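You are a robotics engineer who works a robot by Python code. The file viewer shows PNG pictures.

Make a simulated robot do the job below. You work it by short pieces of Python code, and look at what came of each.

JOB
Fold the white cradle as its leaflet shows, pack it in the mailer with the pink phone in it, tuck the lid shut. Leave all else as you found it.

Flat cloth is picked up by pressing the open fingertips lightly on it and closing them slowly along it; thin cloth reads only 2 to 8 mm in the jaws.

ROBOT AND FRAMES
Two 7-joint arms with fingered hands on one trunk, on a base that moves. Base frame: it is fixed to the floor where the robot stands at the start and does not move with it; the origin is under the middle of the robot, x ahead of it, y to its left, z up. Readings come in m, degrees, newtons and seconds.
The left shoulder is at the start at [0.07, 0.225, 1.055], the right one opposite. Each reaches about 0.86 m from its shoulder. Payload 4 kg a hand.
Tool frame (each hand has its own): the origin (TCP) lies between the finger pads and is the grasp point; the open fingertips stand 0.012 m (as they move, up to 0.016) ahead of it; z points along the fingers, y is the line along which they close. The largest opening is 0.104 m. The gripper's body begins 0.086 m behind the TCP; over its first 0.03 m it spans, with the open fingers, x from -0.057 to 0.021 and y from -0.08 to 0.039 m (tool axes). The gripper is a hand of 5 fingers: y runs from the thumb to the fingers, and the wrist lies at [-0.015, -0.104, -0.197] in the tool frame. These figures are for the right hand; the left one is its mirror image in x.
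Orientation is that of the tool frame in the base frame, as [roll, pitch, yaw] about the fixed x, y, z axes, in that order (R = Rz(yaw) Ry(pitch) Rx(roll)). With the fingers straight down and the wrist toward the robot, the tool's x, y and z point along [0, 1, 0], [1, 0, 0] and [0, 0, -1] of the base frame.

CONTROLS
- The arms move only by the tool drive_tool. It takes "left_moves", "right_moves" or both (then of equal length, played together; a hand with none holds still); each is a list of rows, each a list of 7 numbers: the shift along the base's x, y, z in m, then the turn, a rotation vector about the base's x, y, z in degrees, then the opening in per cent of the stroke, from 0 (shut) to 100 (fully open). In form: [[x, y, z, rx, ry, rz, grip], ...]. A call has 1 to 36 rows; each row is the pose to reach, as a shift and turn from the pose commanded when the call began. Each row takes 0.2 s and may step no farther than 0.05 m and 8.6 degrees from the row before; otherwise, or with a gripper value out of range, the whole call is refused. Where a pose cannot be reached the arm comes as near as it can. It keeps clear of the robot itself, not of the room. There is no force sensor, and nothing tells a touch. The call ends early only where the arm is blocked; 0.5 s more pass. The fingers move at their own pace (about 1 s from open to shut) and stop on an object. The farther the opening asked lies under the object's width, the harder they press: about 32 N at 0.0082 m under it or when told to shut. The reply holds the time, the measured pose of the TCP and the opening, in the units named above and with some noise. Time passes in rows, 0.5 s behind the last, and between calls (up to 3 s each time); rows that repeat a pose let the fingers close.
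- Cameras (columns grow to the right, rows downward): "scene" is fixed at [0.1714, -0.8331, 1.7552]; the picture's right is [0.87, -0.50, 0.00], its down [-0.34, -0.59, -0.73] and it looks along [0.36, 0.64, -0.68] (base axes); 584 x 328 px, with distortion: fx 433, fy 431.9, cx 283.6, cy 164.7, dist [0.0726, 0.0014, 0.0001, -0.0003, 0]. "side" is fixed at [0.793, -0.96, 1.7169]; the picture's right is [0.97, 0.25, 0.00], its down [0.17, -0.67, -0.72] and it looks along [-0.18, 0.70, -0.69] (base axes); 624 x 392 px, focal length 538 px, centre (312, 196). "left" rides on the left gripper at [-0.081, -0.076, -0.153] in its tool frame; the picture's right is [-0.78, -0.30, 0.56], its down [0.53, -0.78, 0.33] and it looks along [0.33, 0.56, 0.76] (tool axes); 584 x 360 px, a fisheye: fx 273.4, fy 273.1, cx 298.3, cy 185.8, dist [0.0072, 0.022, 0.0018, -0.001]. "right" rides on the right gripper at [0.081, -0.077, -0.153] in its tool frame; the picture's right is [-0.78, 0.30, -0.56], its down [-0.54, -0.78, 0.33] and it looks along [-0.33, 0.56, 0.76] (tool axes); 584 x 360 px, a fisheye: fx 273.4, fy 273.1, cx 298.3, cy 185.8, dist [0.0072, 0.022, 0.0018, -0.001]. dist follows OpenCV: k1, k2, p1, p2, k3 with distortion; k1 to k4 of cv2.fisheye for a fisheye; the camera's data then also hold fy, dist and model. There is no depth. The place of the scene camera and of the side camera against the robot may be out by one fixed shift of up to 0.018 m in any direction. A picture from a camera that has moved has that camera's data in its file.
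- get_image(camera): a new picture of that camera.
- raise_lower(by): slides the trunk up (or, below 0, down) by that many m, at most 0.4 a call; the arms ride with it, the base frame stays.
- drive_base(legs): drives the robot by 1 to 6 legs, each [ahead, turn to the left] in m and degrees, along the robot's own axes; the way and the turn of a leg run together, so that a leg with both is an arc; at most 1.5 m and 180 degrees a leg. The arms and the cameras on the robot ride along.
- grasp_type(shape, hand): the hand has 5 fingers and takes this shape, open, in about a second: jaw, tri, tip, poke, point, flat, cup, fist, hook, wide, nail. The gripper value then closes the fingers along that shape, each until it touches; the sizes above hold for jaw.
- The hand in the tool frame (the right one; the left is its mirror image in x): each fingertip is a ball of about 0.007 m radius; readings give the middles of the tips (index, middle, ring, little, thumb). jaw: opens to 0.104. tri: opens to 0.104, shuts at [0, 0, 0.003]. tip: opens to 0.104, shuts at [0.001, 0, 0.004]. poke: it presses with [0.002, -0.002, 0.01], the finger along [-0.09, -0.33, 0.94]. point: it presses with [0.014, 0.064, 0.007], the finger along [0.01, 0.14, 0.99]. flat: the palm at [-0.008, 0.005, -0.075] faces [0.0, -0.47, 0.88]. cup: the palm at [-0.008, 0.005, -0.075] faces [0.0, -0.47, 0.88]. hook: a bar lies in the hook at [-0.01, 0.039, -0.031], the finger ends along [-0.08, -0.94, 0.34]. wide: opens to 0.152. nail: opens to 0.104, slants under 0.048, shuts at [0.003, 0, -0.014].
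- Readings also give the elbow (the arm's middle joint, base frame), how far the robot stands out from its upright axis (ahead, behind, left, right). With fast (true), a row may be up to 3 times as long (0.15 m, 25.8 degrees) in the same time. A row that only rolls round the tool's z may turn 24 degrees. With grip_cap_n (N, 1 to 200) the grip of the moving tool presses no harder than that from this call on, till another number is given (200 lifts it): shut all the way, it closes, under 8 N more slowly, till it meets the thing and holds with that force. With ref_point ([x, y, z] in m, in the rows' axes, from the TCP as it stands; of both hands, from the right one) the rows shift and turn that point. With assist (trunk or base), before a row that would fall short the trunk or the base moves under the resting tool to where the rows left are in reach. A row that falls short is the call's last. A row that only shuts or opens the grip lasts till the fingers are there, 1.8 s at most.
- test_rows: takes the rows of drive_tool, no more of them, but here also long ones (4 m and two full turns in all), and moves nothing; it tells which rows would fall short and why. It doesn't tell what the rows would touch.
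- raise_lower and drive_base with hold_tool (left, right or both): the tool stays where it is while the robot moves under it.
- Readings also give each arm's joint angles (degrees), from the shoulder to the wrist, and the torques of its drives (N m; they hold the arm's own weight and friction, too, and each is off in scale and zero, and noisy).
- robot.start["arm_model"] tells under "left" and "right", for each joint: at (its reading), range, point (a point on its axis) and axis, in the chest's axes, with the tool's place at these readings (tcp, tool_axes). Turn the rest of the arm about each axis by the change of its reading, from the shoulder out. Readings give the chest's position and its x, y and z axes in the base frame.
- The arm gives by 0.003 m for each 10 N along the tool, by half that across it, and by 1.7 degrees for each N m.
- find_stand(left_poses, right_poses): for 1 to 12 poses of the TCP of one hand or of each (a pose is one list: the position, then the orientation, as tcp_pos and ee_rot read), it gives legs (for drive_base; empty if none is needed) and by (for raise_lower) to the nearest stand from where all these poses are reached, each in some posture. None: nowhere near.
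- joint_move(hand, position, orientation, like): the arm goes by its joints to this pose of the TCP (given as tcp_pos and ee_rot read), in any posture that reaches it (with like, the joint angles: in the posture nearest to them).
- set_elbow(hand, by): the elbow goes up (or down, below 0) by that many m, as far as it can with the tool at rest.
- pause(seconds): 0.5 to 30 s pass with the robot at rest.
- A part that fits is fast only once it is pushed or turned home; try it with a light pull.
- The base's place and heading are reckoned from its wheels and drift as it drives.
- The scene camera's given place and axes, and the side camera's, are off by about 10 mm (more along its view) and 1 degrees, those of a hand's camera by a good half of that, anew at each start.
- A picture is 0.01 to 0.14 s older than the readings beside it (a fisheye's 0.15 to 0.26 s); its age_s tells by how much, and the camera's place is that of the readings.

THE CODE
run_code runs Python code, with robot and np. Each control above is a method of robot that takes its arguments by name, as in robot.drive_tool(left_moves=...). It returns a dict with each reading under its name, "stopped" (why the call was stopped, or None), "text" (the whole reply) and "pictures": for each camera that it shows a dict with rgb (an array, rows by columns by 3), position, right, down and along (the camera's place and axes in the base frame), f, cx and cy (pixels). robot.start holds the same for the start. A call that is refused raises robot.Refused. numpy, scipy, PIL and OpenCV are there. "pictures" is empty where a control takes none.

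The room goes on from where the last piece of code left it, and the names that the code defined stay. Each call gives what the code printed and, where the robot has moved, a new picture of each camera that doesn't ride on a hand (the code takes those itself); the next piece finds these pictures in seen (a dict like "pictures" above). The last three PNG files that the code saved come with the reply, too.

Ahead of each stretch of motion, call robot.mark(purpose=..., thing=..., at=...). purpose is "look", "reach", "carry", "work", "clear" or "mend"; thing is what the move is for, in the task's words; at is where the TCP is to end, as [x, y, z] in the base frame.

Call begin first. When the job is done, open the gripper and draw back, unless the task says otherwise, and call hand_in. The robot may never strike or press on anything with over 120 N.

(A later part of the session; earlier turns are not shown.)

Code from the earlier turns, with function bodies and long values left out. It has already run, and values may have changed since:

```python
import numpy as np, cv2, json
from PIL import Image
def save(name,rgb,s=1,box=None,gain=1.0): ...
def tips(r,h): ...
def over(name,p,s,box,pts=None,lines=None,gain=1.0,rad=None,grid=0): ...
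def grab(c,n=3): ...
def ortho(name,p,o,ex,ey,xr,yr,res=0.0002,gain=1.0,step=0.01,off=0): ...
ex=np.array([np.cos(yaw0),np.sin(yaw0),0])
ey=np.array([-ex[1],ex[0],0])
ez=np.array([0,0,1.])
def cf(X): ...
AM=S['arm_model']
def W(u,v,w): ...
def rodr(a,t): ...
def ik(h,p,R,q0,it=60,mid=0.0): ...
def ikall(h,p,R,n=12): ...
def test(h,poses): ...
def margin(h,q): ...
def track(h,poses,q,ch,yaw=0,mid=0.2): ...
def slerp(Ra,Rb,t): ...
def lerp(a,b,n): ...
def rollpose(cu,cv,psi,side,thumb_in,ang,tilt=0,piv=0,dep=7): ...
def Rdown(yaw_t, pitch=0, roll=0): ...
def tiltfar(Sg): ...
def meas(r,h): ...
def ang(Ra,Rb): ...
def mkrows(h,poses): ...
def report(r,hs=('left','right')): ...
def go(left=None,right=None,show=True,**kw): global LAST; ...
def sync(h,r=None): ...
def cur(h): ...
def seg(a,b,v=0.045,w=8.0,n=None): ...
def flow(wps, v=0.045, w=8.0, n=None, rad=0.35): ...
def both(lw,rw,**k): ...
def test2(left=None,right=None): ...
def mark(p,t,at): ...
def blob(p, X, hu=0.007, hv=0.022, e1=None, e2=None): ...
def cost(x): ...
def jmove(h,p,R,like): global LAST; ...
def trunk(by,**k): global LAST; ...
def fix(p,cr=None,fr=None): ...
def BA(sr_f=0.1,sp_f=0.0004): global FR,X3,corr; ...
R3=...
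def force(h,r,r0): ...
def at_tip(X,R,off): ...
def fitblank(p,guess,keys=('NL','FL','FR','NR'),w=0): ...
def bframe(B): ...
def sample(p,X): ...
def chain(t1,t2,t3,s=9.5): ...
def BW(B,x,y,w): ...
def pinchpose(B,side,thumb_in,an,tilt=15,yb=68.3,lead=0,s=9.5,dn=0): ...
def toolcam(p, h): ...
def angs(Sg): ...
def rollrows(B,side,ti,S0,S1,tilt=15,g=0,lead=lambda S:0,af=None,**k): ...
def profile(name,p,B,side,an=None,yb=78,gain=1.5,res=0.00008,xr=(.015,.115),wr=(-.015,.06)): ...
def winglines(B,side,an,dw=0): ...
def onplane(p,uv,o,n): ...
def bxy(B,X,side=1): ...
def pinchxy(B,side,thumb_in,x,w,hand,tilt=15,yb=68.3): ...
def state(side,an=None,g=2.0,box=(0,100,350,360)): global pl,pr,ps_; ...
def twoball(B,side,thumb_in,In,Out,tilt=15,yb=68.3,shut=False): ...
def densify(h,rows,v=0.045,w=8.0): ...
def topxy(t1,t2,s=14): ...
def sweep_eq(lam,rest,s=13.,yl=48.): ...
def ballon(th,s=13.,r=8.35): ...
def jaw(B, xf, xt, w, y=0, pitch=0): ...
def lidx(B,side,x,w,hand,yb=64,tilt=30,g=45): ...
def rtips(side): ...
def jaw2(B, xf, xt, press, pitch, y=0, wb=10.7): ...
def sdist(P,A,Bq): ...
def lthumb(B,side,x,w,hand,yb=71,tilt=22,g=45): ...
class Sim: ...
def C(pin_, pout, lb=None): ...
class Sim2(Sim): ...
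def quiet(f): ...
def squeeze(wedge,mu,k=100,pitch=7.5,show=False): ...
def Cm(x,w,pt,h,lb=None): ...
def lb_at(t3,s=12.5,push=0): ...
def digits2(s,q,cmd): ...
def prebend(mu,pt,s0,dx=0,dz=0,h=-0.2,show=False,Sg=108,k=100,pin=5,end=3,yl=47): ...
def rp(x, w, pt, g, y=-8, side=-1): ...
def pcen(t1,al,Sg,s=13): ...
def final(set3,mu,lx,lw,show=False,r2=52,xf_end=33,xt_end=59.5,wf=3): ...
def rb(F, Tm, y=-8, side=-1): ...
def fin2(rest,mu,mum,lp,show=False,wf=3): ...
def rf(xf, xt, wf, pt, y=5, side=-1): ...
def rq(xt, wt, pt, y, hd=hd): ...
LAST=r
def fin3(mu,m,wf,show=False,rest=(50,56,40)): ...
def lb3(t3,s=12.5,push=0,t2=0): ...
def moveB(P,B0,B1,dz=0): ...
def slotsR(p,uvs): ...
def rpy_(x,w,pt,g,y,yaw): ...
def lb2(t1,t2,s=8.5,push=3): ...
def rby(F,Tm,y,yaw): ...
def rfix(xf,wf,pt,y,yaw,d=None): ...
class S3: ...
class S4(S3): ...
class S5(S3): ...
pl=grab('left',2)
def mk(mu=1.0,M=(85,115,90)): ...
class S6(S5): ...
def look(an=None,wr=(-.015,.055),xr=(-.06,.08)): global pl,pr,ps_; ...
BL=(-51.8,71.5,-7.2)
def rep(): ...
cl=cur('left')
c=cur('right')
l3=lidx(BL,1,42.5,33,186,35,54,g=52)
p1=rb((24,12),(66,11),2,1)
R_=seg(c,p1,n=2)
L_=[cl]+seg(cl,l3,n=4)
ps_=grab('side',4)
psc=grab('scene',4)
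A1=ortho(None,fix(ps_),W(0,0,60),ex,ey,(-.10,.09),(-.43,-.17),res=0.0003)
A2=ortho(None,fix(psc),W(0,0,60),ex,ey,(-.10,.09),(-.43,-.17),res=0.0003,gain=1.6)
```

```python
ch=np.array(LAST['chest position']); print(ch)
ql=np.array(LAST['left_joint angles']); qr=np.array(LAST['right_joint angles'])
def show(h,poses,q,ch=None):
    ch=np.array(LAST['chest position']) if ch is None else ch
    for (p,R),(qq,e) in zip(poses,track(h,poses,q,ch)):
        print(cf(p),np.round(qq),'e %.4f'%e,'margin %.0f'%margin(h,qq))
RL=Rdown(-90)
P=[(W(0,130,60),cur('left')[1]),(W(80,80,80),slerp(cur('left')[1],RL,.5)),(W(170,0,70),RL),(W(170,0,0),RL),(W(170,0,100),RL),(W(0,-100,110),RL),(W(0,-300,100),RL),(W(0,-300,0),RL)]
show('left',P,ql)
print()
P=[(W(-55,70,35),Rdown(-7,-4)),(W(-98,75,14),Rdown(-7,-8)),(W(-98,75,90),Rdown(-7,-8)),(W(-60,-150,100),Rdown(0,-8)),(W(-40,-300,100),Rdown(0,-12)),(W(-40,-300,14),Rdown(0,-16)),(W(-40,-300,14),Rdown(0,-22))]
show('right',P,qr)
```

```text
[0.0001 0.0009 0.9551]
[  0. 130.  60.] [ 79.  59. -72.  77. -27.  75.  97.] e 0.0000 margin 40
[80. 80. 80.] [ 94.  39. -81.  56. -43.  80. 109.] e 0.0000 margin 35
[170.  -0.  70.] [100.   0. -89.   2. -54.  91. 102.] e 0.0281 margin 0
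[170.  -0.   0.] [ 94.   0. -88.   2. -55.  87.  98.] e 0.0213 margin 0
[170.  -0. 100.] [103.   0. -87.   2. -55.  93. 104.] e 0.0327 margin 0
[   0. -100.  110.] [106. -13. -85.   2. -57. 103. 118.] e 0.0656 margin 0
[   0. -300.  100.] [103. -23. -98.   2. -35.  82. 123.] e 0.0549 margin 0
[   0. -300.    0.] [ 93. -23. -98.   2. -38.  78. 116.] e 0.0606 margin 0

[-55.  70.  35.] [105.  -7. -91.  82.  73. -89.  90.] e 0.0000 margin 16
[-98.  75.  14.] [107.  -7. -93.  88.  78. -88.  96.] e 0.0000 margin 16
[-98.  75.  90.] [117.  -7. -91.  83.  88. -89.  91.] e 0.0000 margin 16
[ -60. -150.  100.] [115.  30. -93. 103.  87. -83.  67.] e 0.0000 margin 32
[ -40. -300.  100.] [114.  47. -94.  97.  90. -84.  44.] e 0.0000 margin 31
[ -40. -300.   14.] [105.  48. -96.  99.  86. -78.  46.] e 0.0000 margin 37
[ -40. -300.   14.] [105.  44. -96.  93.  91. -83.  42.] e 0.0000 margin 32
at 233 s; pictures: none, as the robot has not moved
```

```python
pl=grab('left',3)
A1=ortho(None,fix(psc),W(67,0,0),-ey,ez,(.13,.47),(0,.28),res=0.0003,gain=1.4)
Image.fromarray(A1).save('a.png')
print([ (k,LAST[k]) for k in LAST if k.startswith(('stands','robot','trunk','chest','left_el','right_el'))])
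print(LAST['text'])
save('b.png',ps_['rgb'],4,(220,100,440,330),1.1)
print(AM['left'].keys()); print(robot.start['arm_model']['left'])
```

```text
[('left_elbow', [0.2526, 0.4982, 0.9087]), ('right_elbow', [0.3887, -0.1576, 1.013]), ('trunk travel left (down, up)', [-0.45, 0.49]), ('robot x, y, heading', [-0.0001, 0.0012, -0.1]), ('stands out', [0.605, 0.27, 0.565, 0.308]), ('chest position', [0.0001, 0.0009, 0.9551]), ('chest axes', [[1.0, 0.0002, -0.0002], [-0.0002, 1.0, -0.0002], [0.0002, 0.0002, 1.0]])]
clock: 233.1
left_tcp_pos: [0.5482, 0.2271, 0.8162]
left_ee_rot: [144.0, -6.2, -0.8]
left_finger_gap: 0.052
left_shape: tip
left_fingertips: [[0.0005, 0.0327, 0.0041], [0.0088, -0.0039, -0.0474], [0.025, -0.0072, -0.0553], [0.0365, -0.0081, -0.061], [0.0, -0.0344, 0.0033]]
left_joint angles: [73.8, 58.3, -72.3, 76.4, -27.2, 73.8, 90.6]
left_joint torques: [13.5, 3.81, 7.05, 1.14, 1.27, -0.11, 0.0]
left_elbow: [0.2526, 0.4982, 0.9087]
right_tcp_pos: [0.5462, 0.162, 0.8176]
right_ee_rot: [-178.7, -0.1, 89.0]
right_finger_gap: 0.027
right_shape: jaw
right_fingertips: [[0.0059, 0.0199, 0.0043], [-0.0117, 0.0209, 0.0042], [-0.027, 0.0207, 0.0], [-0.0425, 0.0229, -0.0128], [-0.0002, -0.0217, 0.0039]]
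right_joint angles: [99.9, -8.4, -91.0, 74.8, 64.5, -86.7, 85.1]
right_joint torques: [16.87, 2.56, 6.95, -0.05, -0.84, 0.04, -0.05]
right_elbow: [0.3887, -0.1576, 1.013]
left joints allow a turn about the tool's z of: [280.0, -60.0]
right joints allow a turn about the tool's z of: [30.0, -120.0]
trunk travel left (down, up): [-0.45, 0.49]
robot x, y, heading: [-0.0001, 0.0012, -0.1]
stands out: [0.605, 0.27, 0.565, 0.308]
chest position: [0.0001, 0.0009, 0.9551]
chest axes: [[1.0, 0.0002, -0.0002], [-0.0002, 1.0, -0.0002], [0.0002, 0.0002, 1.0]]
dict_keys(['at', 'range', 'point', 'axis', 'slides', 'tcp', 'tool_axes', 'A', 'P', 'lo', 'hi'])
{'at': [75.78, -6.76, -32.47, 78.73, 16.52, -114.55, 36.88], 'range': [[-66.0, 170.0], [-23.0, 147.0], [-147.0, 147.0], [2.0, 144.0], [-164.0, 164.0], [-115.0, 115.0], [-172.0, 172.0]], 'point': [[0.0698, 0.1552, 0.0], [0.0698, 0.2252, 0.0], [0.1651, 0.2136, -0.0241], [0.3904, 0.1757, -0.0638], [0.4416, 0.1213, 0.0046], [0.5114, 0.0063, 0.1668], [0.5445, 0.0063, 0.1229]], 'axis': [[0.0, -1.0, 0.0002], [0.2456, 0.0002, 0.9694], [-0.9626, 0.1178, 0.2438], [-0.2281, -0.8379, -0.4958], [-0.3312, 0.5456, -0.7698], [-0.479, -0.8001, -0.3611], [-0.6018, -0.0001, 0.7986]], 'slides': [False, False, False, False, False, False, False], 'tcp': [0.6159, -0.0087, -0.0304], 'tool_axes': [[-0.0004, 1.0, -0.0001], [1.0, 0.0004, 0.0], [0.0, -0.0001, -1.0]], 'A': array([[ 0.    , -1.    ,  0.0002],
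       [ 0.2456,  0.0002,  0.9694],
       [-0.9626,  0.1178,  0.2438],
       [-0.2281, -0.8379, -0.4958],
       [-0.3312,  0.5456, -0.7698],
       [-0.479 , -0.8001, -0.3611],
       [-0.6018, -0.0001,  0.7986]]), 'P': array([[ 0.0698,  0.1552,  0.    ],
       [ 0.0698,  0.2252,  0.    ],
       [ 0.1651,  0.2136, -0.0241],
       [ 0.3904,  0.1757, -0.0638],
       [ 0.4416,  0.1213,  0.0046],
       [ 0.5114,  0.0063,  0.1668],
       [ 0.5445,  0.0063,  0.1229]]), 'lo': array([ -66.,  -23., -147.,    2., -164., -115., -172.]), 'hi': array([170., 147., 147., 144., 164., 115., 172.])}
at 233 s; pictures: a.png, b.png
```

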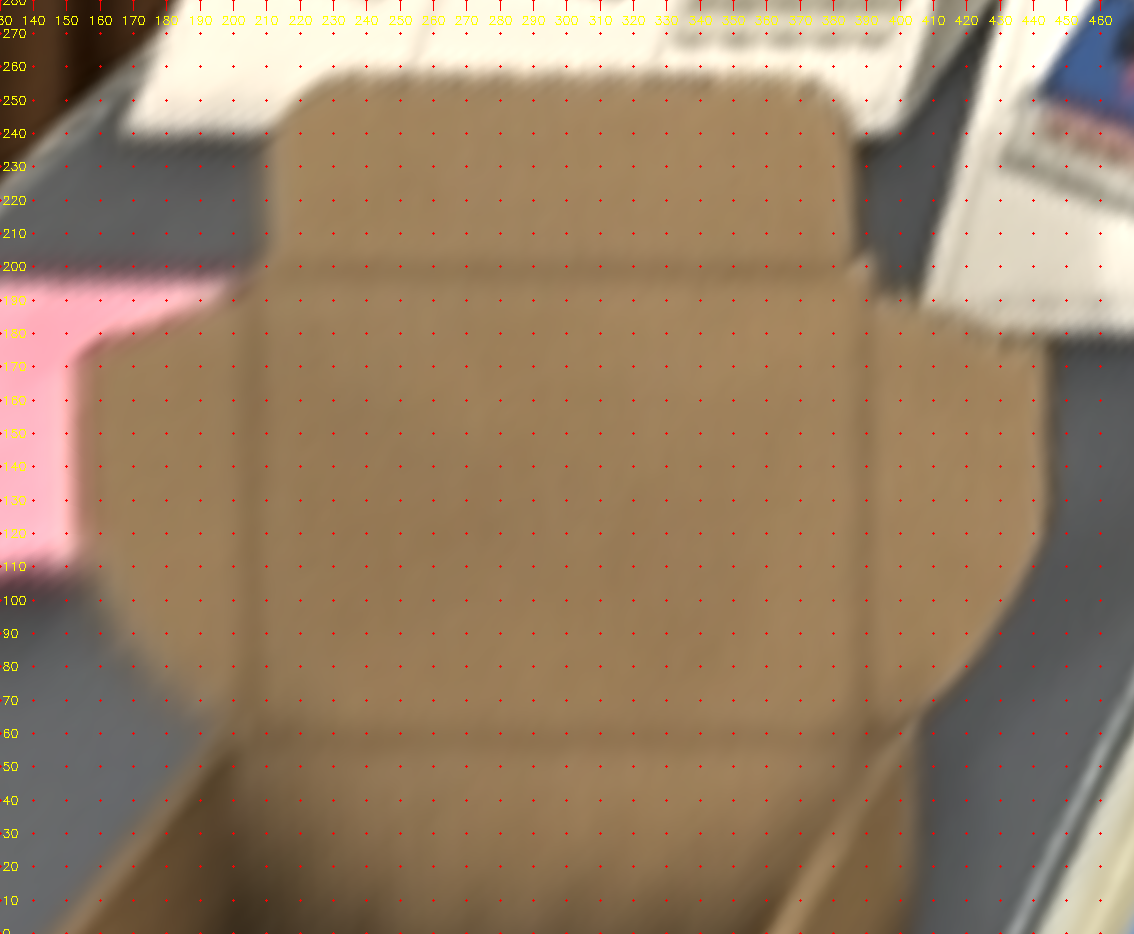

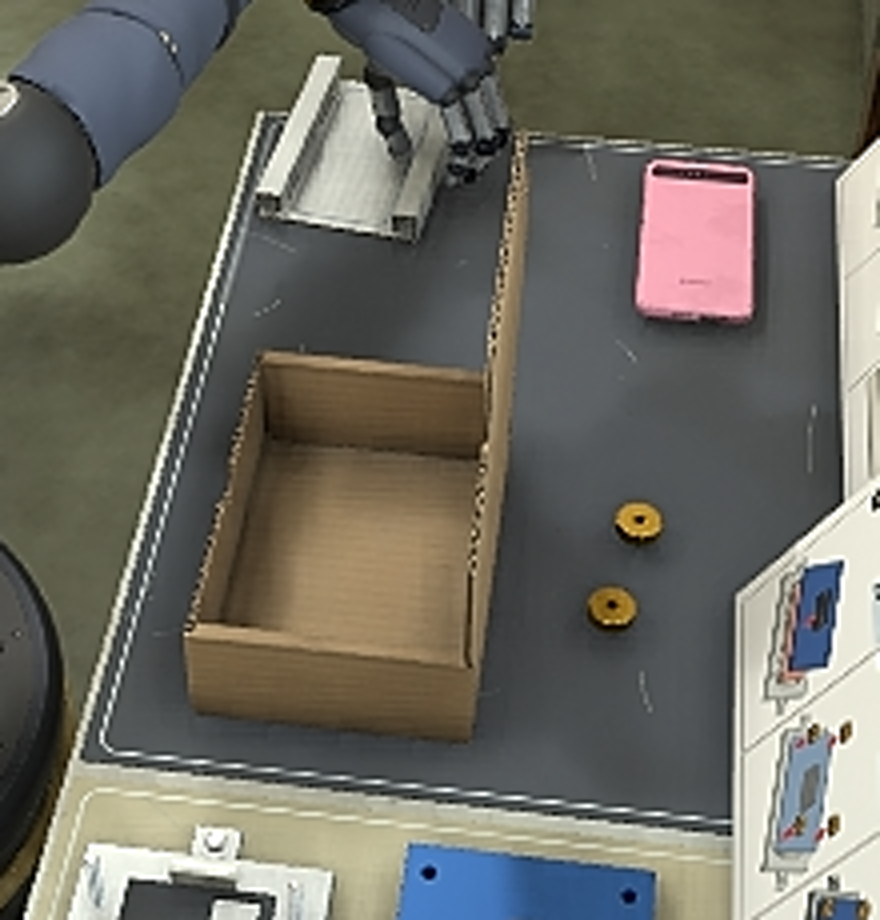

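```python
MB=dict(u=67.0,v=-299.0,w=60.0,yaw=0.0)   # hinge middle of the mailer (table frame, mm)
def mframe():
    Rz=rodr(ez,np.radians(MB['yaw'])); return W(MB['u'],MB['v'],MB['w']),Rz@ex,Rz@ey
def lidax(phi):
    o,a,b=mframe(); f=np.radians(phi); return -np.cos(f)*a+np.sin(f)*ez, -np.sin(f)*a-np.cos(f)*ez
def earpt(s,phi,th,S,d,off=0):
    o,a,b=mframe(); es,en=lidax(phi); t=np.radians(th)
    ed=np.cos(t)*s*b+np.sin(t)*en; eo=np.sin(t)*s*b-np.cos(t)*en
    return o+(s*92.7*b+S*es+d*ed+off*eo)/1000
def earR(s,psi,gam):
    o,a,b=mframe(); p=np.radians(psi); y=np.cos(p)*a+np.sin(p)*s*b; z=np.sin(p)*a-np.cos(p)*s*b
    return rodr(b,np.radians(gam))@np.array([np.cross(y,z),y,z]).T
def earpose(s,phi,th,psi,gam,S=105,d=36,g=0,off=0):
    R=earR(s,psi,gam); return (earpt(s,phi,th,S,d,off)-R@np.array([0,0,.0035]),R,g)
ear=[(90,0,35,0),(90,45,50,0),(80,98,60,0),(45,98,60,10)]
LP=[(W(170,0,90),RL),(W(170,0,0),RL),(W(170,0,100),RL),(W(0,-100,110),RL),(W(5,-300,100),RL),(W(5,-300,0),RL),(W(5,-300,100),RL),(W(-20,-150,170),slerp(RL,earR(1,35,0),.5))]+[earpose(1,*e)[:2] for e in ear]+[(W(0,-220,170),slerp(earR(1,60,10),Rdown(-20,20),.5)),(W(40,-270,80),Rdown(-20,20))]
RP=[(W(-40,-300,100),Rdown(0,-12)),(W(40,-320,250),Rdown(0,30)),(W(20,-320,190),Rdown(0,60)),(W(-20,-450,190),slerp(Rdown(0,60),earR(-1,35,0),.5))]+[earpose(-1,*e)[:2] for e in ear]+[(W(-90,-320,80),Rdown(10,50))]
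def evalst(hd,fw,dz,verbose=False):
    ch=np.array([fw*np.cos(np.radians(hd)),fw*np.sin(np.radians(hd)),0.955+dz]); out=[]
    for h,P,q in (('left',LP,ql),('right',RP,np.array([114,47,-94,97,90,-84,44.]))):
        tr=track(h,P,q,ch,yaw=hd,mid=0.2)
        out.append((round(max(e for _,e in tr),4),round(min(margin(h,qq) for qq,_ in tr))))
        if verbose:
            for (p,R),(qq,e) in zip(P,tr): print(h,cf(p),np.round(qq),'e %.4f'%e,'m %.0f'%margin(h,qq))
    return out
for hd in (0,-10,-20,-30):
    for fw in (0,0.05,0.1):
        print(hd,fw,[evalst(hd,fw,dz) for dz in (0,0.1)])
```

```text
0 0 [[(np.float64(0.0657), 0), (np.float64(0.0002), 2)], [(np.float64(0.0213), 6), (np.float64(0.0001), 8)]]
0 0.05 [[(np.float64(0.0002), 1), (np.float64(0.0269), 0)], [(np.float64(0.0002), 6), (np.float64(0.001), 0)]]
0 0.1 [[(np.float64(0.0002), 0), (np.float64(0.0562), 0)], [(np.float64(0.0002), 5), (np.float64(0.0271), 0)]]
-10 0 [[(np.float64(0.0013), 5), (np.float64(0.0001), 9)], [(np.float64(0.0002), 11), (np.float64(0.0001), 14)]]
-10 0.05 [[(np.float64(0.0002), 5), (np.float64(0.0025), 0)], [(np.float64(0.0002), 10), (np.float64(0.0001), 5)]]
-10 0.1 [[(np.float64(0.0002), 2), (np.float64(0.041), 0)], [(np.float64(0.0002), 6), (np.float64(0.0125), 0)]]
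-20 0 [[(np.float64(0.0002), 5), (np.float64(0.0001), 17)], [(np.float64(0.0002), 12), (np.float64(0.0001), 22)]]
-20 0.05 [[(np.float64(0.0002), 5), (np.float64(0.0001), 7)], [(np.float64(0.0002), 1), (np.float64(0.0), 12)]]
-20 0.1 [[(np.float64(0.0002), 1), (np.float64(0.011), 0)], [(np.float64(0.0016), 0), (np.float64(0.0001), 4)]]
-30 0 [[(np.float64(0.054), 0), (np.float64(0.0002), 24)], [(np.float64(0.0002), 3), (np.float64(0.0001), 26)]]
-30 0.05 [[(np.float64(0.1233), 0), (np.float64(0.0001), 16)], [(np.float64(0.0002), 3), (np.float64(0.0), 20)]]
-30 0.1 [[(np.float64(0.0358), 0), (np.float64(0.0), 6)], [(np.float64(0.1276), 0), (np.float64(0.0), 12)]]
at 233 s; pictures: none, as the robot has not moved
```

```python
evalst(-18,0,0.1,True); print(); evalst(-18,0,0.17,True); print(); evalst(0,0.04,0.12,True)
```

```text
left [170.  -0.  90.] [ 93.  44. -88.  49. -58.  77. 116.] e 0.0000 m 38
left [170.  -0.   0.] [ 84.  44. -88.  48. -58.  69. 111.] e 0.0000 m 46
left [170.  -0. 100.] [ 94.  44. -88.  48. -59.  78. 117.] e 0.0000 m 37
left [   0. -100.  110.] [100.  53. -94.  97. -69.  59. 155.] e 0.0001 m 17
left [   5. -300.  100.] [100.  19. -98.  69. -67.  54. 159.] e 0.0001 m 13
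left [   5. -300.    0.] [  92.   18. -104.   68.  -68.   43.  156.] e 0.0001 m 16
left [   5. -300.  100.] [ 103.   18. -105.   69.  -61.   50.  157.] e 0.0001 m 15
left [ -20. -150.  170.] [ 121.   62. -130.  124.  -11.  -17.  150.] e 0.0002 m 17
left [  65.  -167.4  165. ] [ 32.  28. -39. 118. -27. -66. 146.] e 0.0002 m 26
left [  38.9 -178.6  165. ] [ 27.   9. -38. 116. -49. -77. 139.] e 0.0001 m 28
left [  10.6 -209.6  157.2] [ 26.  -5. -41. 107. -67. -84. 141.] e 0.0000 m 18
left [ -35.4 -209.6  109.6] [ 18.  -9. -43. 111. -68. -89. 137.] e 0.0000 m 14
left [  -0. -220.  170.] [ 36.  -3. -33. 119. -33. -94.  76.] e 0.0000 m 20
left [  40. -270.   80.] [ 49.   4. -39.  96.  -5. -90.  42.] e 0.0000 m 25
right [ -40. -300.  100.] [101.  22. -95.  84.  84. -71.  40.] e 0.0000 m 44
right [  40. -320.  250.] [105.  30. -89.  93.  52. -49.  57.] e 0.0000 m 51
right [  20. -320.  190.] [ 75.  37. -81. 109. -18. -46.  91.] e 0.0000 m 35
right [ -20. -450.  190.] [ 71.  57. -72. 100.  10. -10. 115.] e 0.0000 m 44
right [  65.  -430.6  165. ] [ 81.  40. -93.  71.  42.  15. 134.] e 0.0001 m 38
right [  38.9 -419.4  165. ] [ 46.  34. -40.  92.  27. -20. 114.] e 0.0000 m 52
right [  10.6 -388.4  157.2] [ 31.  20. -26. 105.   5. -36. 115.] e 0.0000 m 39
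right [ -35.4 -388.4  109.6] [ 24.  25. -24. 114.  10. -46. 112.] e 0.0000 m 30
right [ -90. -320.   80.] [ 40.  49. -56. 124.  -6. -31.  64.] e 0.0000 m 20

left [170.  -0.  90.] [ 86.  44. -88.  49. -58.  71. 112.] e 0.0000 m 44
left [170.  -0.   0.] [ 76.  41. -87.  42. -56.  65. 104.] e 0.0000 m 40
left [170.  -0. 100.] [ 86.  44. -87.  49. -58.  72. 113.] e 0.0000 m 43
left [   0. -100.  110.] [ 92.  53. -96.  98. -73.  52. 153.] e 0.0001 m 19
left [   5. -300.  100.] [ 92.  19. -98.  69. -73.  49. 158.] e 0.0001 m 14
left [   5. -300.    0.] [  83.   17. -102.   64.  -74.   40.  153.] e 0.0001 m 19
left [   5. -300.  100.] [  94.   19. -102.   69.  -69.   46.  157.] e 0.0001 m 15
left [ -20. -150.  170.] [ 101.   64. -120.  121.  -26.  -20.  154.] e 0.0002 m 18
left [  65.  -167.4  165. ] [ 20.  22. -33. 113. -38. -53. 148.] e 0.0002 m 24
left [  38.9 -178.6  165. ] [ 15.   3. -32. 110. -60. -63. 145.] e 0.0001 m 26
left [  10.6 -209.6  157.2] [ 16.  -7. -37. 101. -76. -74. 150.] e 0.0001 m 16
left [ -35.4 -209.6  109.6] [ 10.  -9. -41. 105. -73. -80. 147.] e 0.0001 m 14
left [  -0. -220.  170.] [ 26.   0. -35. 117. -36. -84.  82.] e 0.0000 m 23
left [  40. -270.   80.] [ 43.   6. -43.  94.  -8. -82.  46.] e 0.0000 m 29
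right [ -40. -300.  100.] [ 95.  22. -98.  85.  78. -65.  43.] e 0.0000 m 45
right [  40. -320.  250.] [ 97.  31. -91.  97.  40. -47.  64.] e 0.0000 m 47
right [  20. -320.  190.] [ 64.  36. -79. 106. -31. -43.  96.] e 0.0000 m 38
right [ -20. -450.  190.] [ 55.  53. -62.  97. -11.  -7. 125.] e 0.0000 m 47
right [  65.  -430.6  165. ] [ 67.  36. -79.  65.  22.  17. 141.] e 0.0001 m 31
right [  38.9 -419.4  165. ] [ 40.  32. -41.  87.  20. -11. 118.] e 0.0000 m 54
right [  10.6 -388.4  157.2] [ 23.  17. -23. 100.   1. -26. 112.] e 0.0000 m 40
right [ -35.4 -388.4  109.6] [ 16.  22. -23. 108.   6. -35. 110.] e 0.0000 m 36
right [ -90. -320.   80.] [ 28.  45. -52. 117. -20. -23.  68.] e 0.0000 m 27

left [170.  -0.  90.] [ 91.  16. -90.  33. -55.  77. 111.] e 0.0000 m 31
left [170.  -0.   0.] [ 83.  14. -89.  30. -57.  72. 104.] e 0.0000 m 28
left [170.  -0. 100.] [ 92.  16. -89.  33. -56.  78. 111.] e 0.0000 m 31
left [   0. -100.  110.] [100.  28. -97.  89. -65.  54. 151.] e 0.0001 m 21
left [   5. -300.  100.] [ 97.  -8. -98.  54. -61.  54. 150.] e 0.0001 m 15
left [   5. -300.    0.] [  88.   -9. -102.   52.  -64.   46.  147.] e 0.0001 m 14
left [   5. -300.  100.] [  98.   -8. -100.   54.  -59.   53.  150.] e 0.0001 m 15
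left [ -20. -150.  170.] [ 105.   39. -115.  116.  -14.  -18.  153.] e 0.0001 m 19
left [  65.  -167.4  165. ] [ 37.  11. -55. 109. -31. -61. 147.] e 0.0002 m 25
left [  38.9 -178.6  165. ] [ 29.  -4. -53. 105. -53. -73. 144.] e 0.0001 m 19
left [  10.6 -209.6  157.2] [ 28. -15. -58.  96. -67. -83. 148.] e 0.0001 m 8
left [ -35.4 -209.6  109.6] [ 19. -16. -61. 100. -66. -88. 145.] e 0.0001 m 7
left [  -0. -220.  170.] [ 40. -11. -53. 109. -29. -91.  86.] e 0.0001 m 12
left [  40. -270.   80.] [ 58.  -9. -61.  85.   3. -83.  54.] e 0.0000 m 14
right [ -40. -300.  100.] [103.  54. -98. 113.  78. -74.  55.] e 0.0000 m 31
right [  40. -320.  250.] [106.  62. -90. 120.  46. -60.  65.] e 0.0000 m 24
right [  20. -320.  190.] [ 78.  69. -92. 132. -25. -59. 103.] e 0.0000 m 12
right [ -20. -450.  190.] [ 113.   95. -124.  120.  -43.  -14.  171.] e 0.0001 m 1
right [  65.  -430.6  165. ] [ 30.  69. -36.  97.   3.   6. 159.] e 0.0001 m 13
right [  38.9 -419.4  165. ] [  6.  56.  -7. 114.  11. -20. 136.] e 0.0000 m 30
right [  10.6 -388.4  157.2] [  1.  36.   0. 126.   0. -37. 125.] e 0.0000 m 18
right [ -35.4 -388.4  109.6] [-10.  37.   6. 133.   7. -43. 120.] e 0.0000 m 11
right [ -90. -320.   80.] [-21.  63.  -5. 141. -26. -30.  79.] e 0.0001 m 3
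at 233 s; pictures: none, as the robot has not moved
```

```python
BR=(-51.5,68.7,-6.4); BF=(-52.5,69,-6.4); B=BF
HD=-18.0; DZ=0.10
def unturn(P):
    Rb=rodr(ez,np.radians(-HD)); return (Rb@P[0]-ez*DZ,Rb@P[1],P[2])
c=cur('right'); cl=cur('left')
g1=24.0
r1=rb((24,36),(65,36),2,1); r1=(r1[0],r1[1],g1)
r2=rp(46.4,38,8,g1,0,-1); r3=rp(46.4,13.6,8,g1,0,-1)
Lh=unturn((W(166,0,135),RL,100.0)); print(cf(Lh[0]))
l1=(cl[0]+0.035*ez+0.015*ey,cl[1],60)
R_=flow([c,r1,r2,r3],v=0.022,rad=0.3); L_=flow([cl,l1,Lh],v=0.03,n=len(R_))
print(len(R_),len(L_),[cf(p[0]).tolist() for p in R_])
R_+= [(r3[0],r3[1],3.0)]
if test2(L_,R_):
    mark('reach','white cradle',r3[0])
    go(left=L_,right=R_,grip_cap_n=8)
    T=tips(LAST,'right'); print([list(map(float,bxy(B,t,-1))) for t in T],force('right',LAST,R3))
    pr=grab('right',2); ps_=grab('side',3)
    over('a.png',fix(pr),2.2,None,None,gain=1.2); save('c.png',ps_['rgb'],12,(255,100,355,170))
```

```text
[119.7 225.4  35. ]
8 8 [[-8.0, 66.8, 22.4], [-13.5, 66.5, 37.0], [-33.2, 68.3, 37.5], [-53.0, 70.1, 38.0], [-72.9, 71.9, 38.4], [-92.6, 73.6, 38.7], [-98.2, 74.1, 24.5], [-98.2, 74.1, 14.6]]
9 rows: every row is in reach
NOTE ["left joints allow a turn about the tool's z of: [20.0, -40.0]", "right joints allow a turn about the tool's z of: [40.0, -150.0]"]
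t 236.8 stopped None chest z 0.9546
left T [120.8 225.5  34.8] err [ 1.1  0.1 -0.2] rot err 0.3 gap 0.0965 q [98.1, 43.4, -89.2, 47.8, -57.7, 80.5, 118.2] tq [17.18, 0.52, 5.53, 0.21, 0.83, -0.28, 0.0]
    tips [[138.8, 170.7, 32.3], [127.9, 231.7, 82.3], [142.3, 239.7, 90.2], [153.0, 244.1, 96.0], [102.8, 281.4, 33.1]]
right T [-97.4  74.6  15.7] err [0.7 0.5 1.1] rot err 0.1 gap 0.0134 q [103.2, -6.6, -89.6, 88.0, 74.3, -91.7, 94.5] tq [15.86, 2.57, 7.16, 0.01, -0.61, -0.14, -0.05]
    tips [[-82.6, 78.7, 9.8], [-86.7, 61.6, 10.1], [-88.9, 45.8, 12.7], [-89.6, 31.8, 26.3], [-111.5, 77.5, 14.1]]
[[31.0, 6.3, 12.0], [33.2, -11.1, 12.3], [33.6, -27.1, 14.9], [32.8, -41.1, 28.5], [59.6, 1.9, 16.3]] [ 0.3 -1.7 -1.7]
at 239 s; pictures: scene, side, a.png, c.png
```

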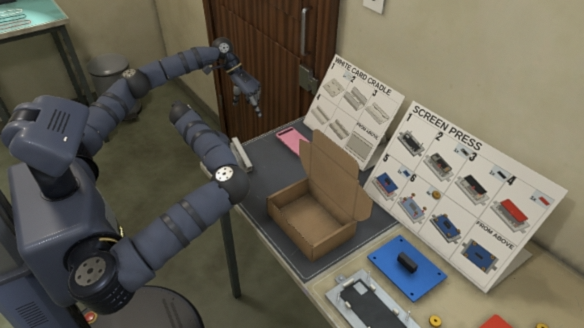

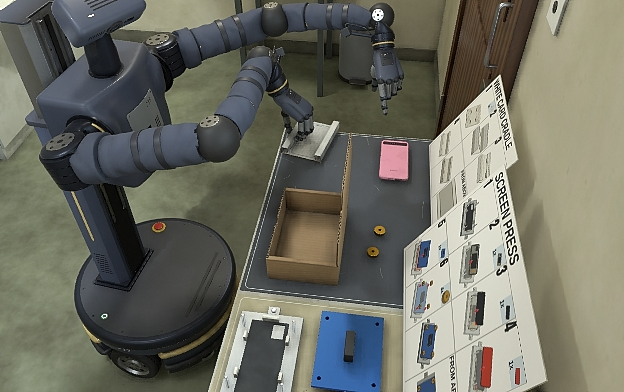

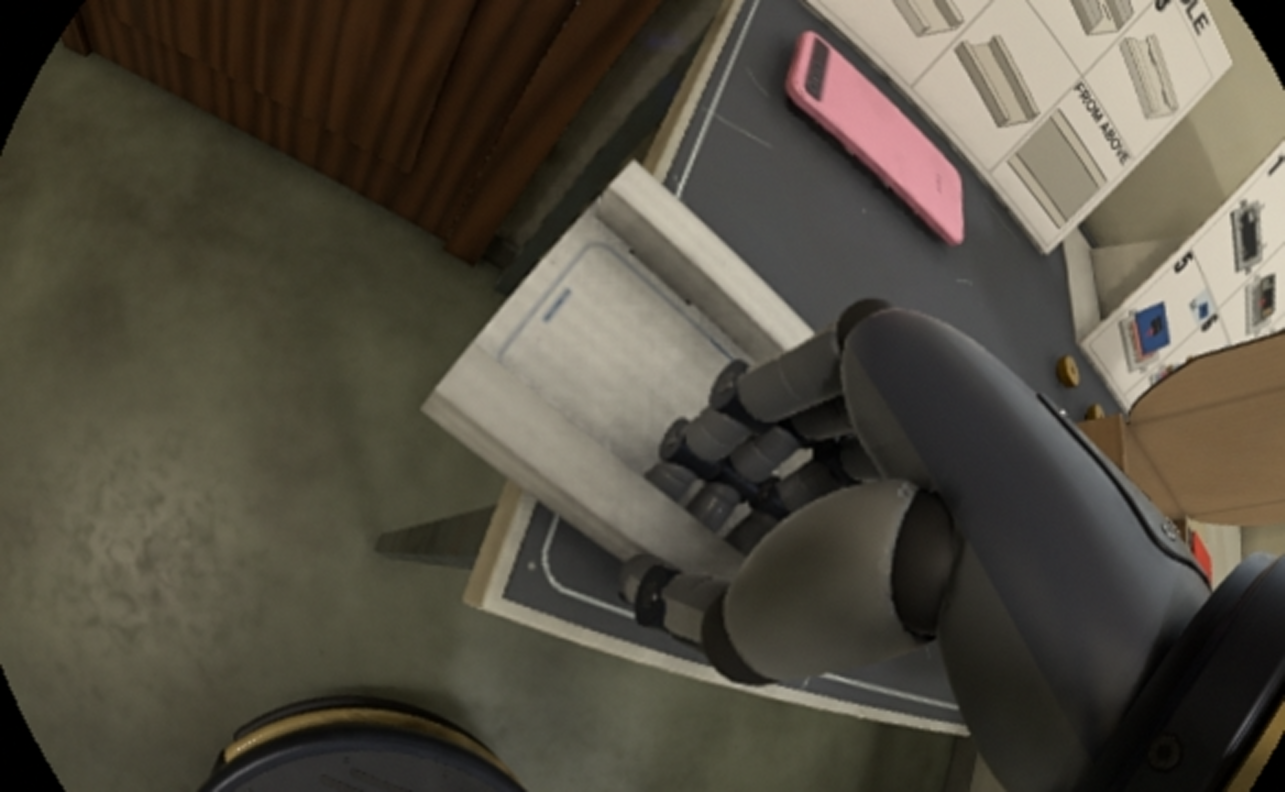

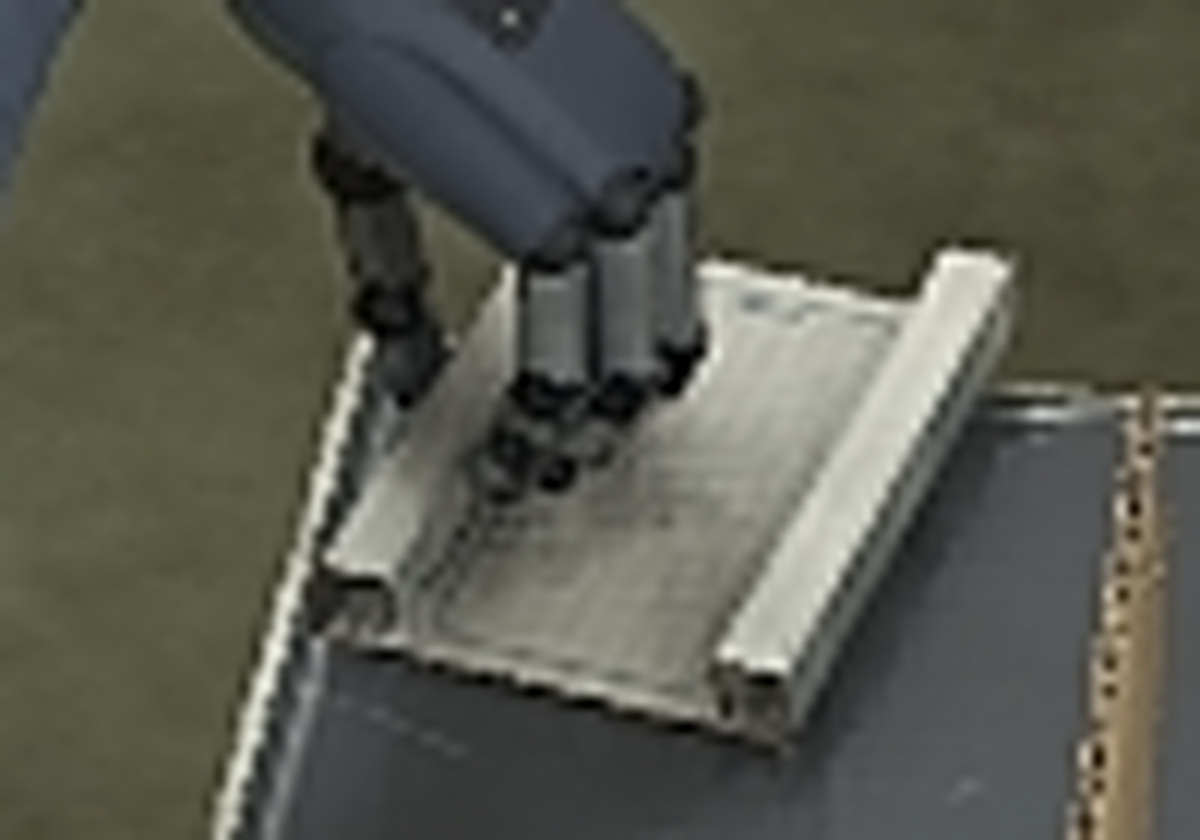

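```python
pr0=pr
ortho('a.png',fix(pr),W(0,0,-0.9),ex,ey,(-.13,.04),(0.02,.17),res=0.0002,gain=1.2)
ortho('b.png',fix(pr),W(136,0,0),-ey,ez,(-.10,.10),(-0.015,.05),res=0.00018,gain=1.3,step=.005)
over('c.png',fix(pr),9,(345,5,455,120),None,gain=1.2)
```

```text
at 239 s; pictures: a.png, b.png, c.png
```

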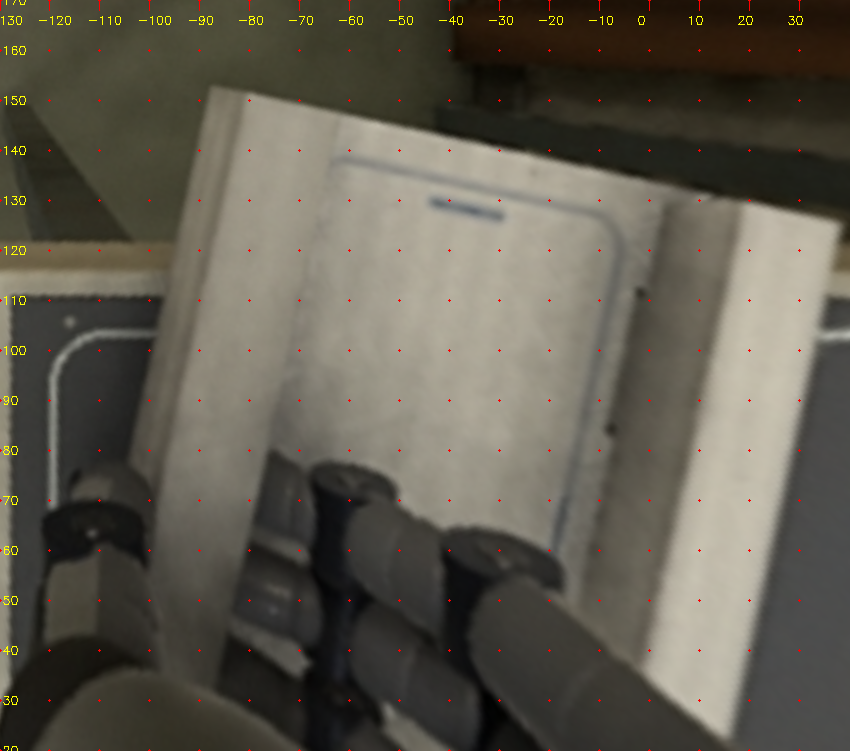

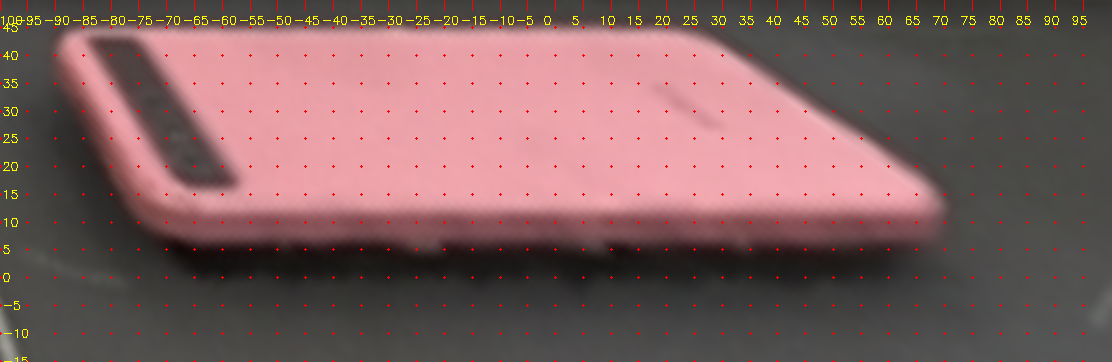

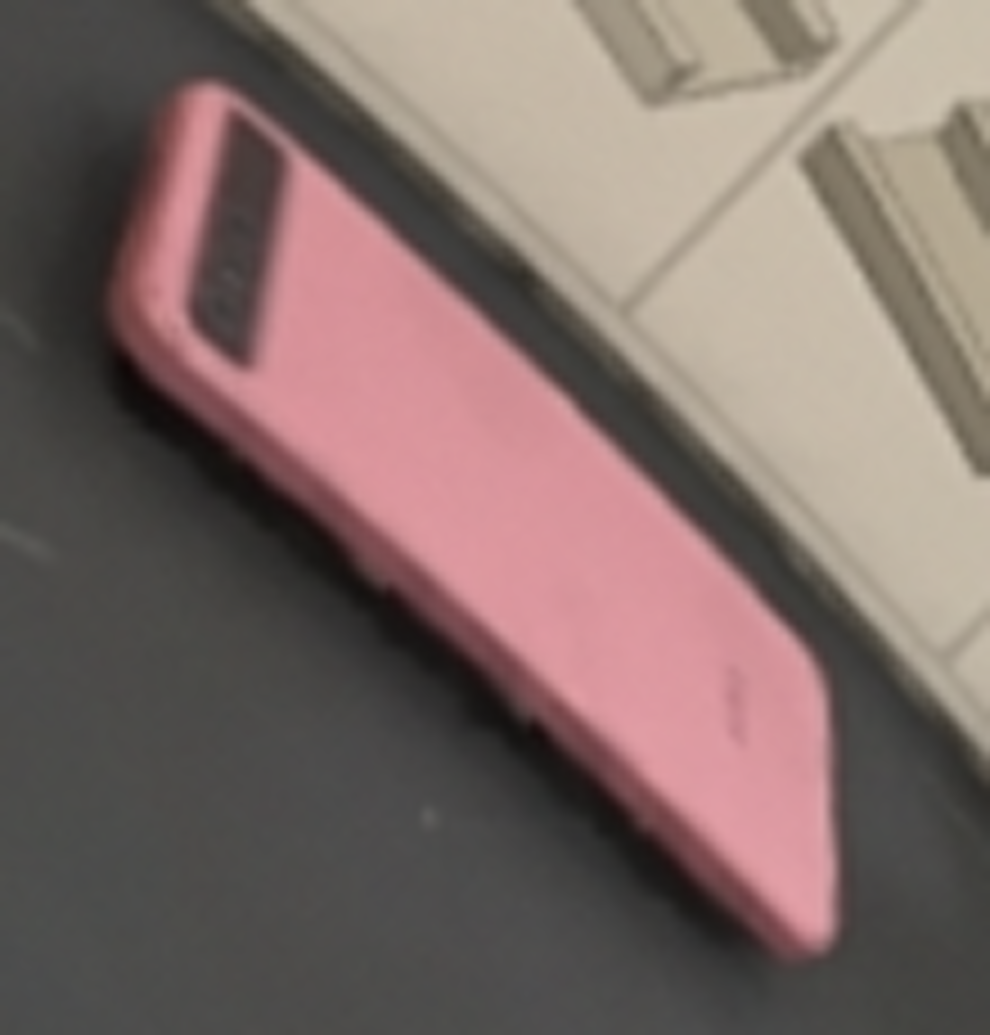

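```python
c=cur('right'); g=c[2]
Rc=Rdown(6.2,-8)
w1=(c[0]+0.045*ez-0.005*ey,c[1],g); w2=(W(-75,-70,104),Rdown(0,-8),g); w3=(W(-52,-230,104),Rc,g); w4=(W(-46,-299,100),Rc,g)
R_=flow([c,w1,w2,w3,w4],v=0.04)
print([cf(p[0]).tolist() for p in R_])
if test2(None,R_):
    mark('carry','white cradle',W(-41,-299,18))
    go(right=R_)
    pr=grab('right',3); ps_=grab('side',3); psc=grab('scene',3)
    over('a.png',fix(pr),2.2,None,None,gain=1.3); save('c.png',ps_['rgb'],6,(230,130,400,300))
```

```text
[[-98.2, 72.0, 33.7], [-96.2, 57.2, 63.2], [-90.2, 21.0, 74.9], [-84.1, -15.3, 86.5], [-78.1, -51.8, 96.6], [-72.4, -89.0, 102.4], [-66.8, -126.9, 104.0], [-61.3, -165.1, 104.0], [-55.8, -203.2, 104.0], [-51.1, -241.5, 103.2], [-47.7, -279.8, 101.1], [-46.0, -299.0, 100.0]]
12 rows: every row is in reach
NOTE ["right joints allow a turn about the tool's z of: [130.0, -110.0]"]
t 244.0 stopped None chest z 0.9532
right T [ -45.9 -300.   100.3] err [ 0.1 -1.   0.3] rot err 0.3 gap 0.0141 q [105.6, 50.0, -82.0, 100.7, 85.6, -84.9, 39.0] tq [14.86, -1.24, 7.11, 0.1, -0.56, 0.52, -0.02]
    tips [[-33.0, -292.4, 94.4], [-32.5, -309.6, 94.6], [-32.9, -325.4, 98.1], [-28.9, -340.1, 110.7], [-61.2, -301.2, 99.1]]
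at 248 s; pictures: scene, side, a.png, c.png
```

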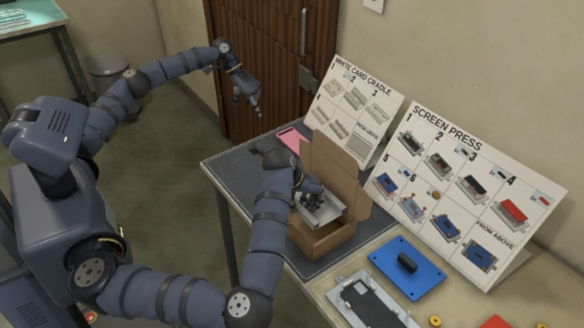

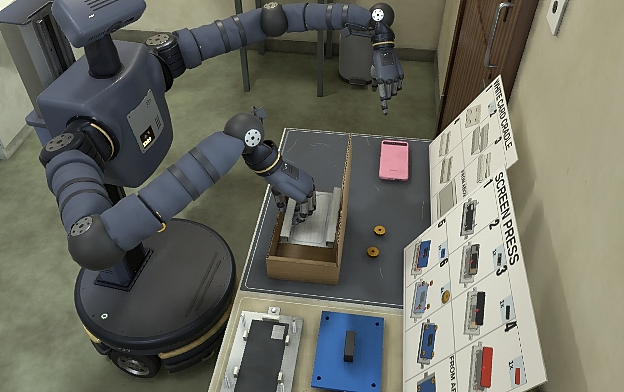

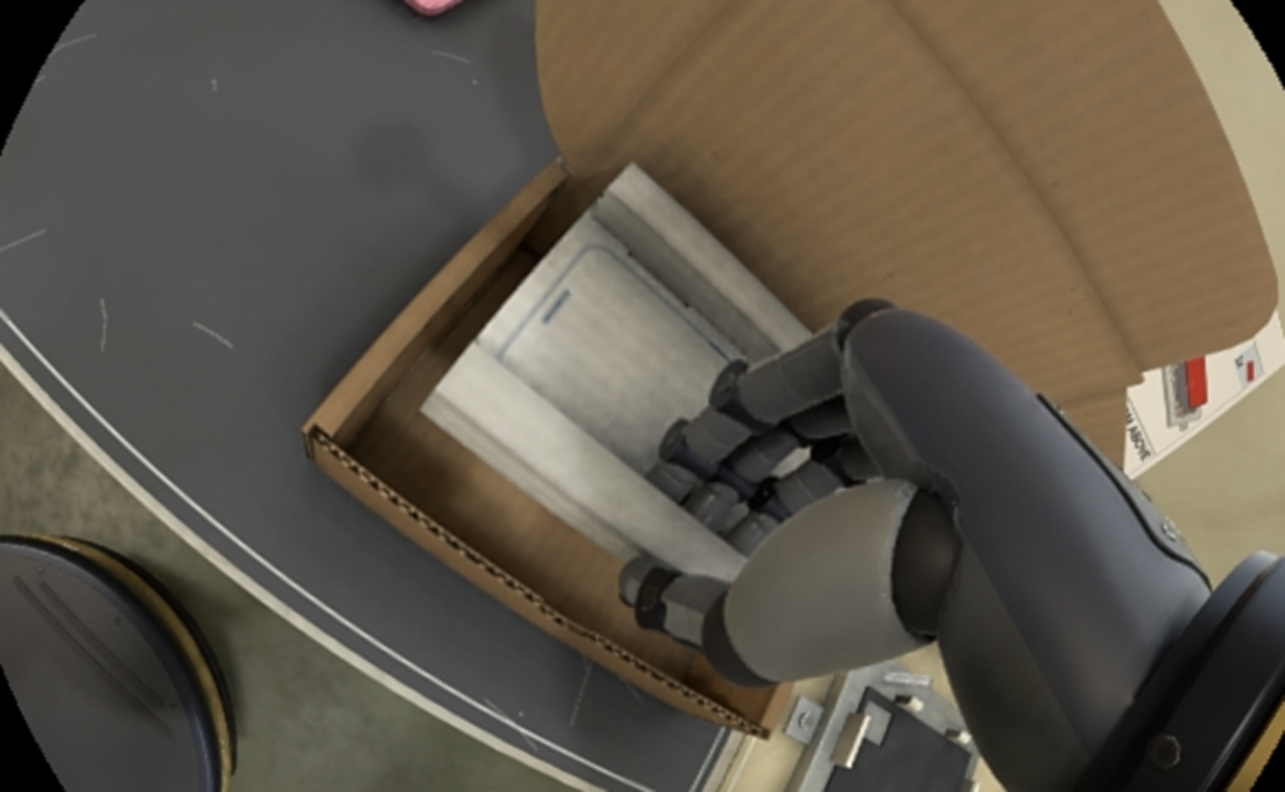

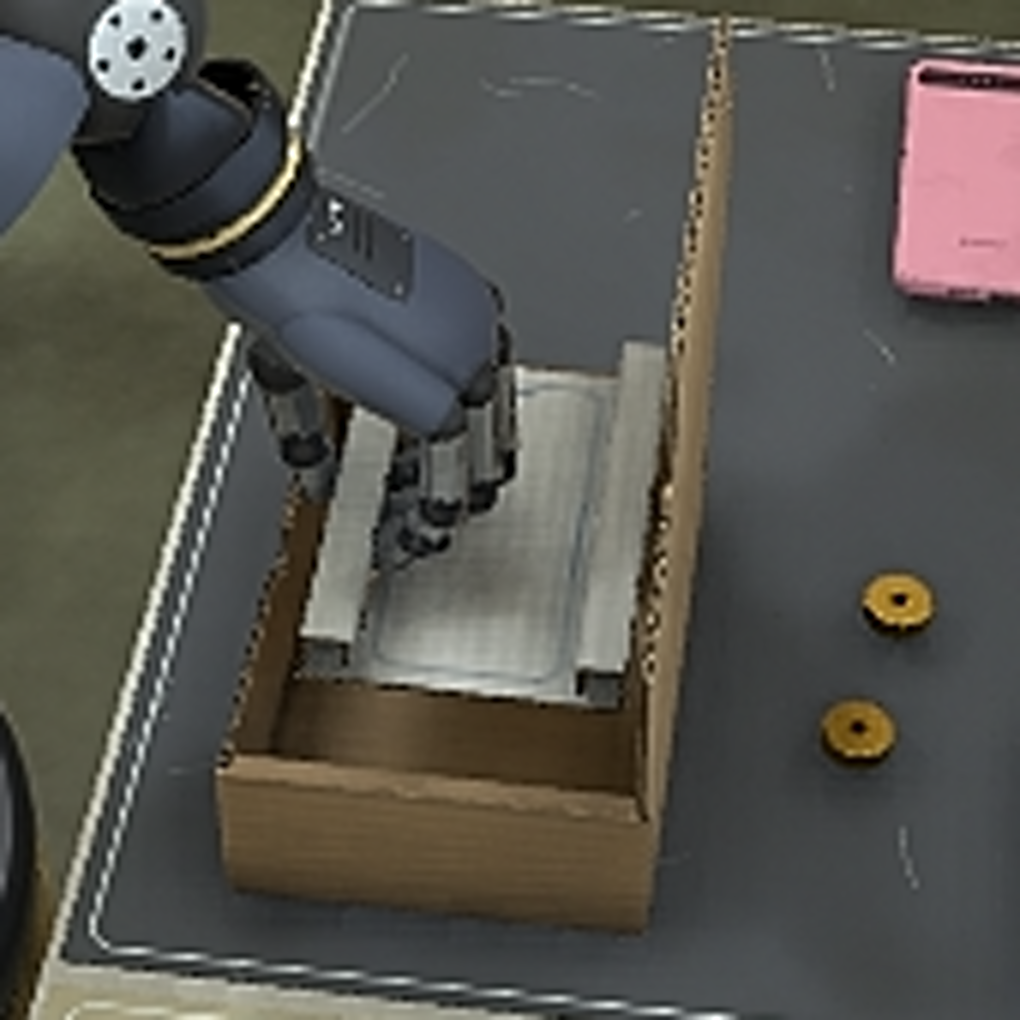

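```python
prM=pr
ortho('a.png',fix(pr),W(0,0,60),ex,ey,(-.11,.10),(-.43,-.17),res=0.00025,gain=1.5)
ortho('b.png',fix(pr),W(66,0,0),-ey,ez,(.13,.47),(0,.28),res=0.0003,gain=1.5)
print(cf(np.array(fix(pr)['position'])))
```

```text
[-101.2 -222.6  251. ]
at 248 s; pictures: a.png, b.png
```

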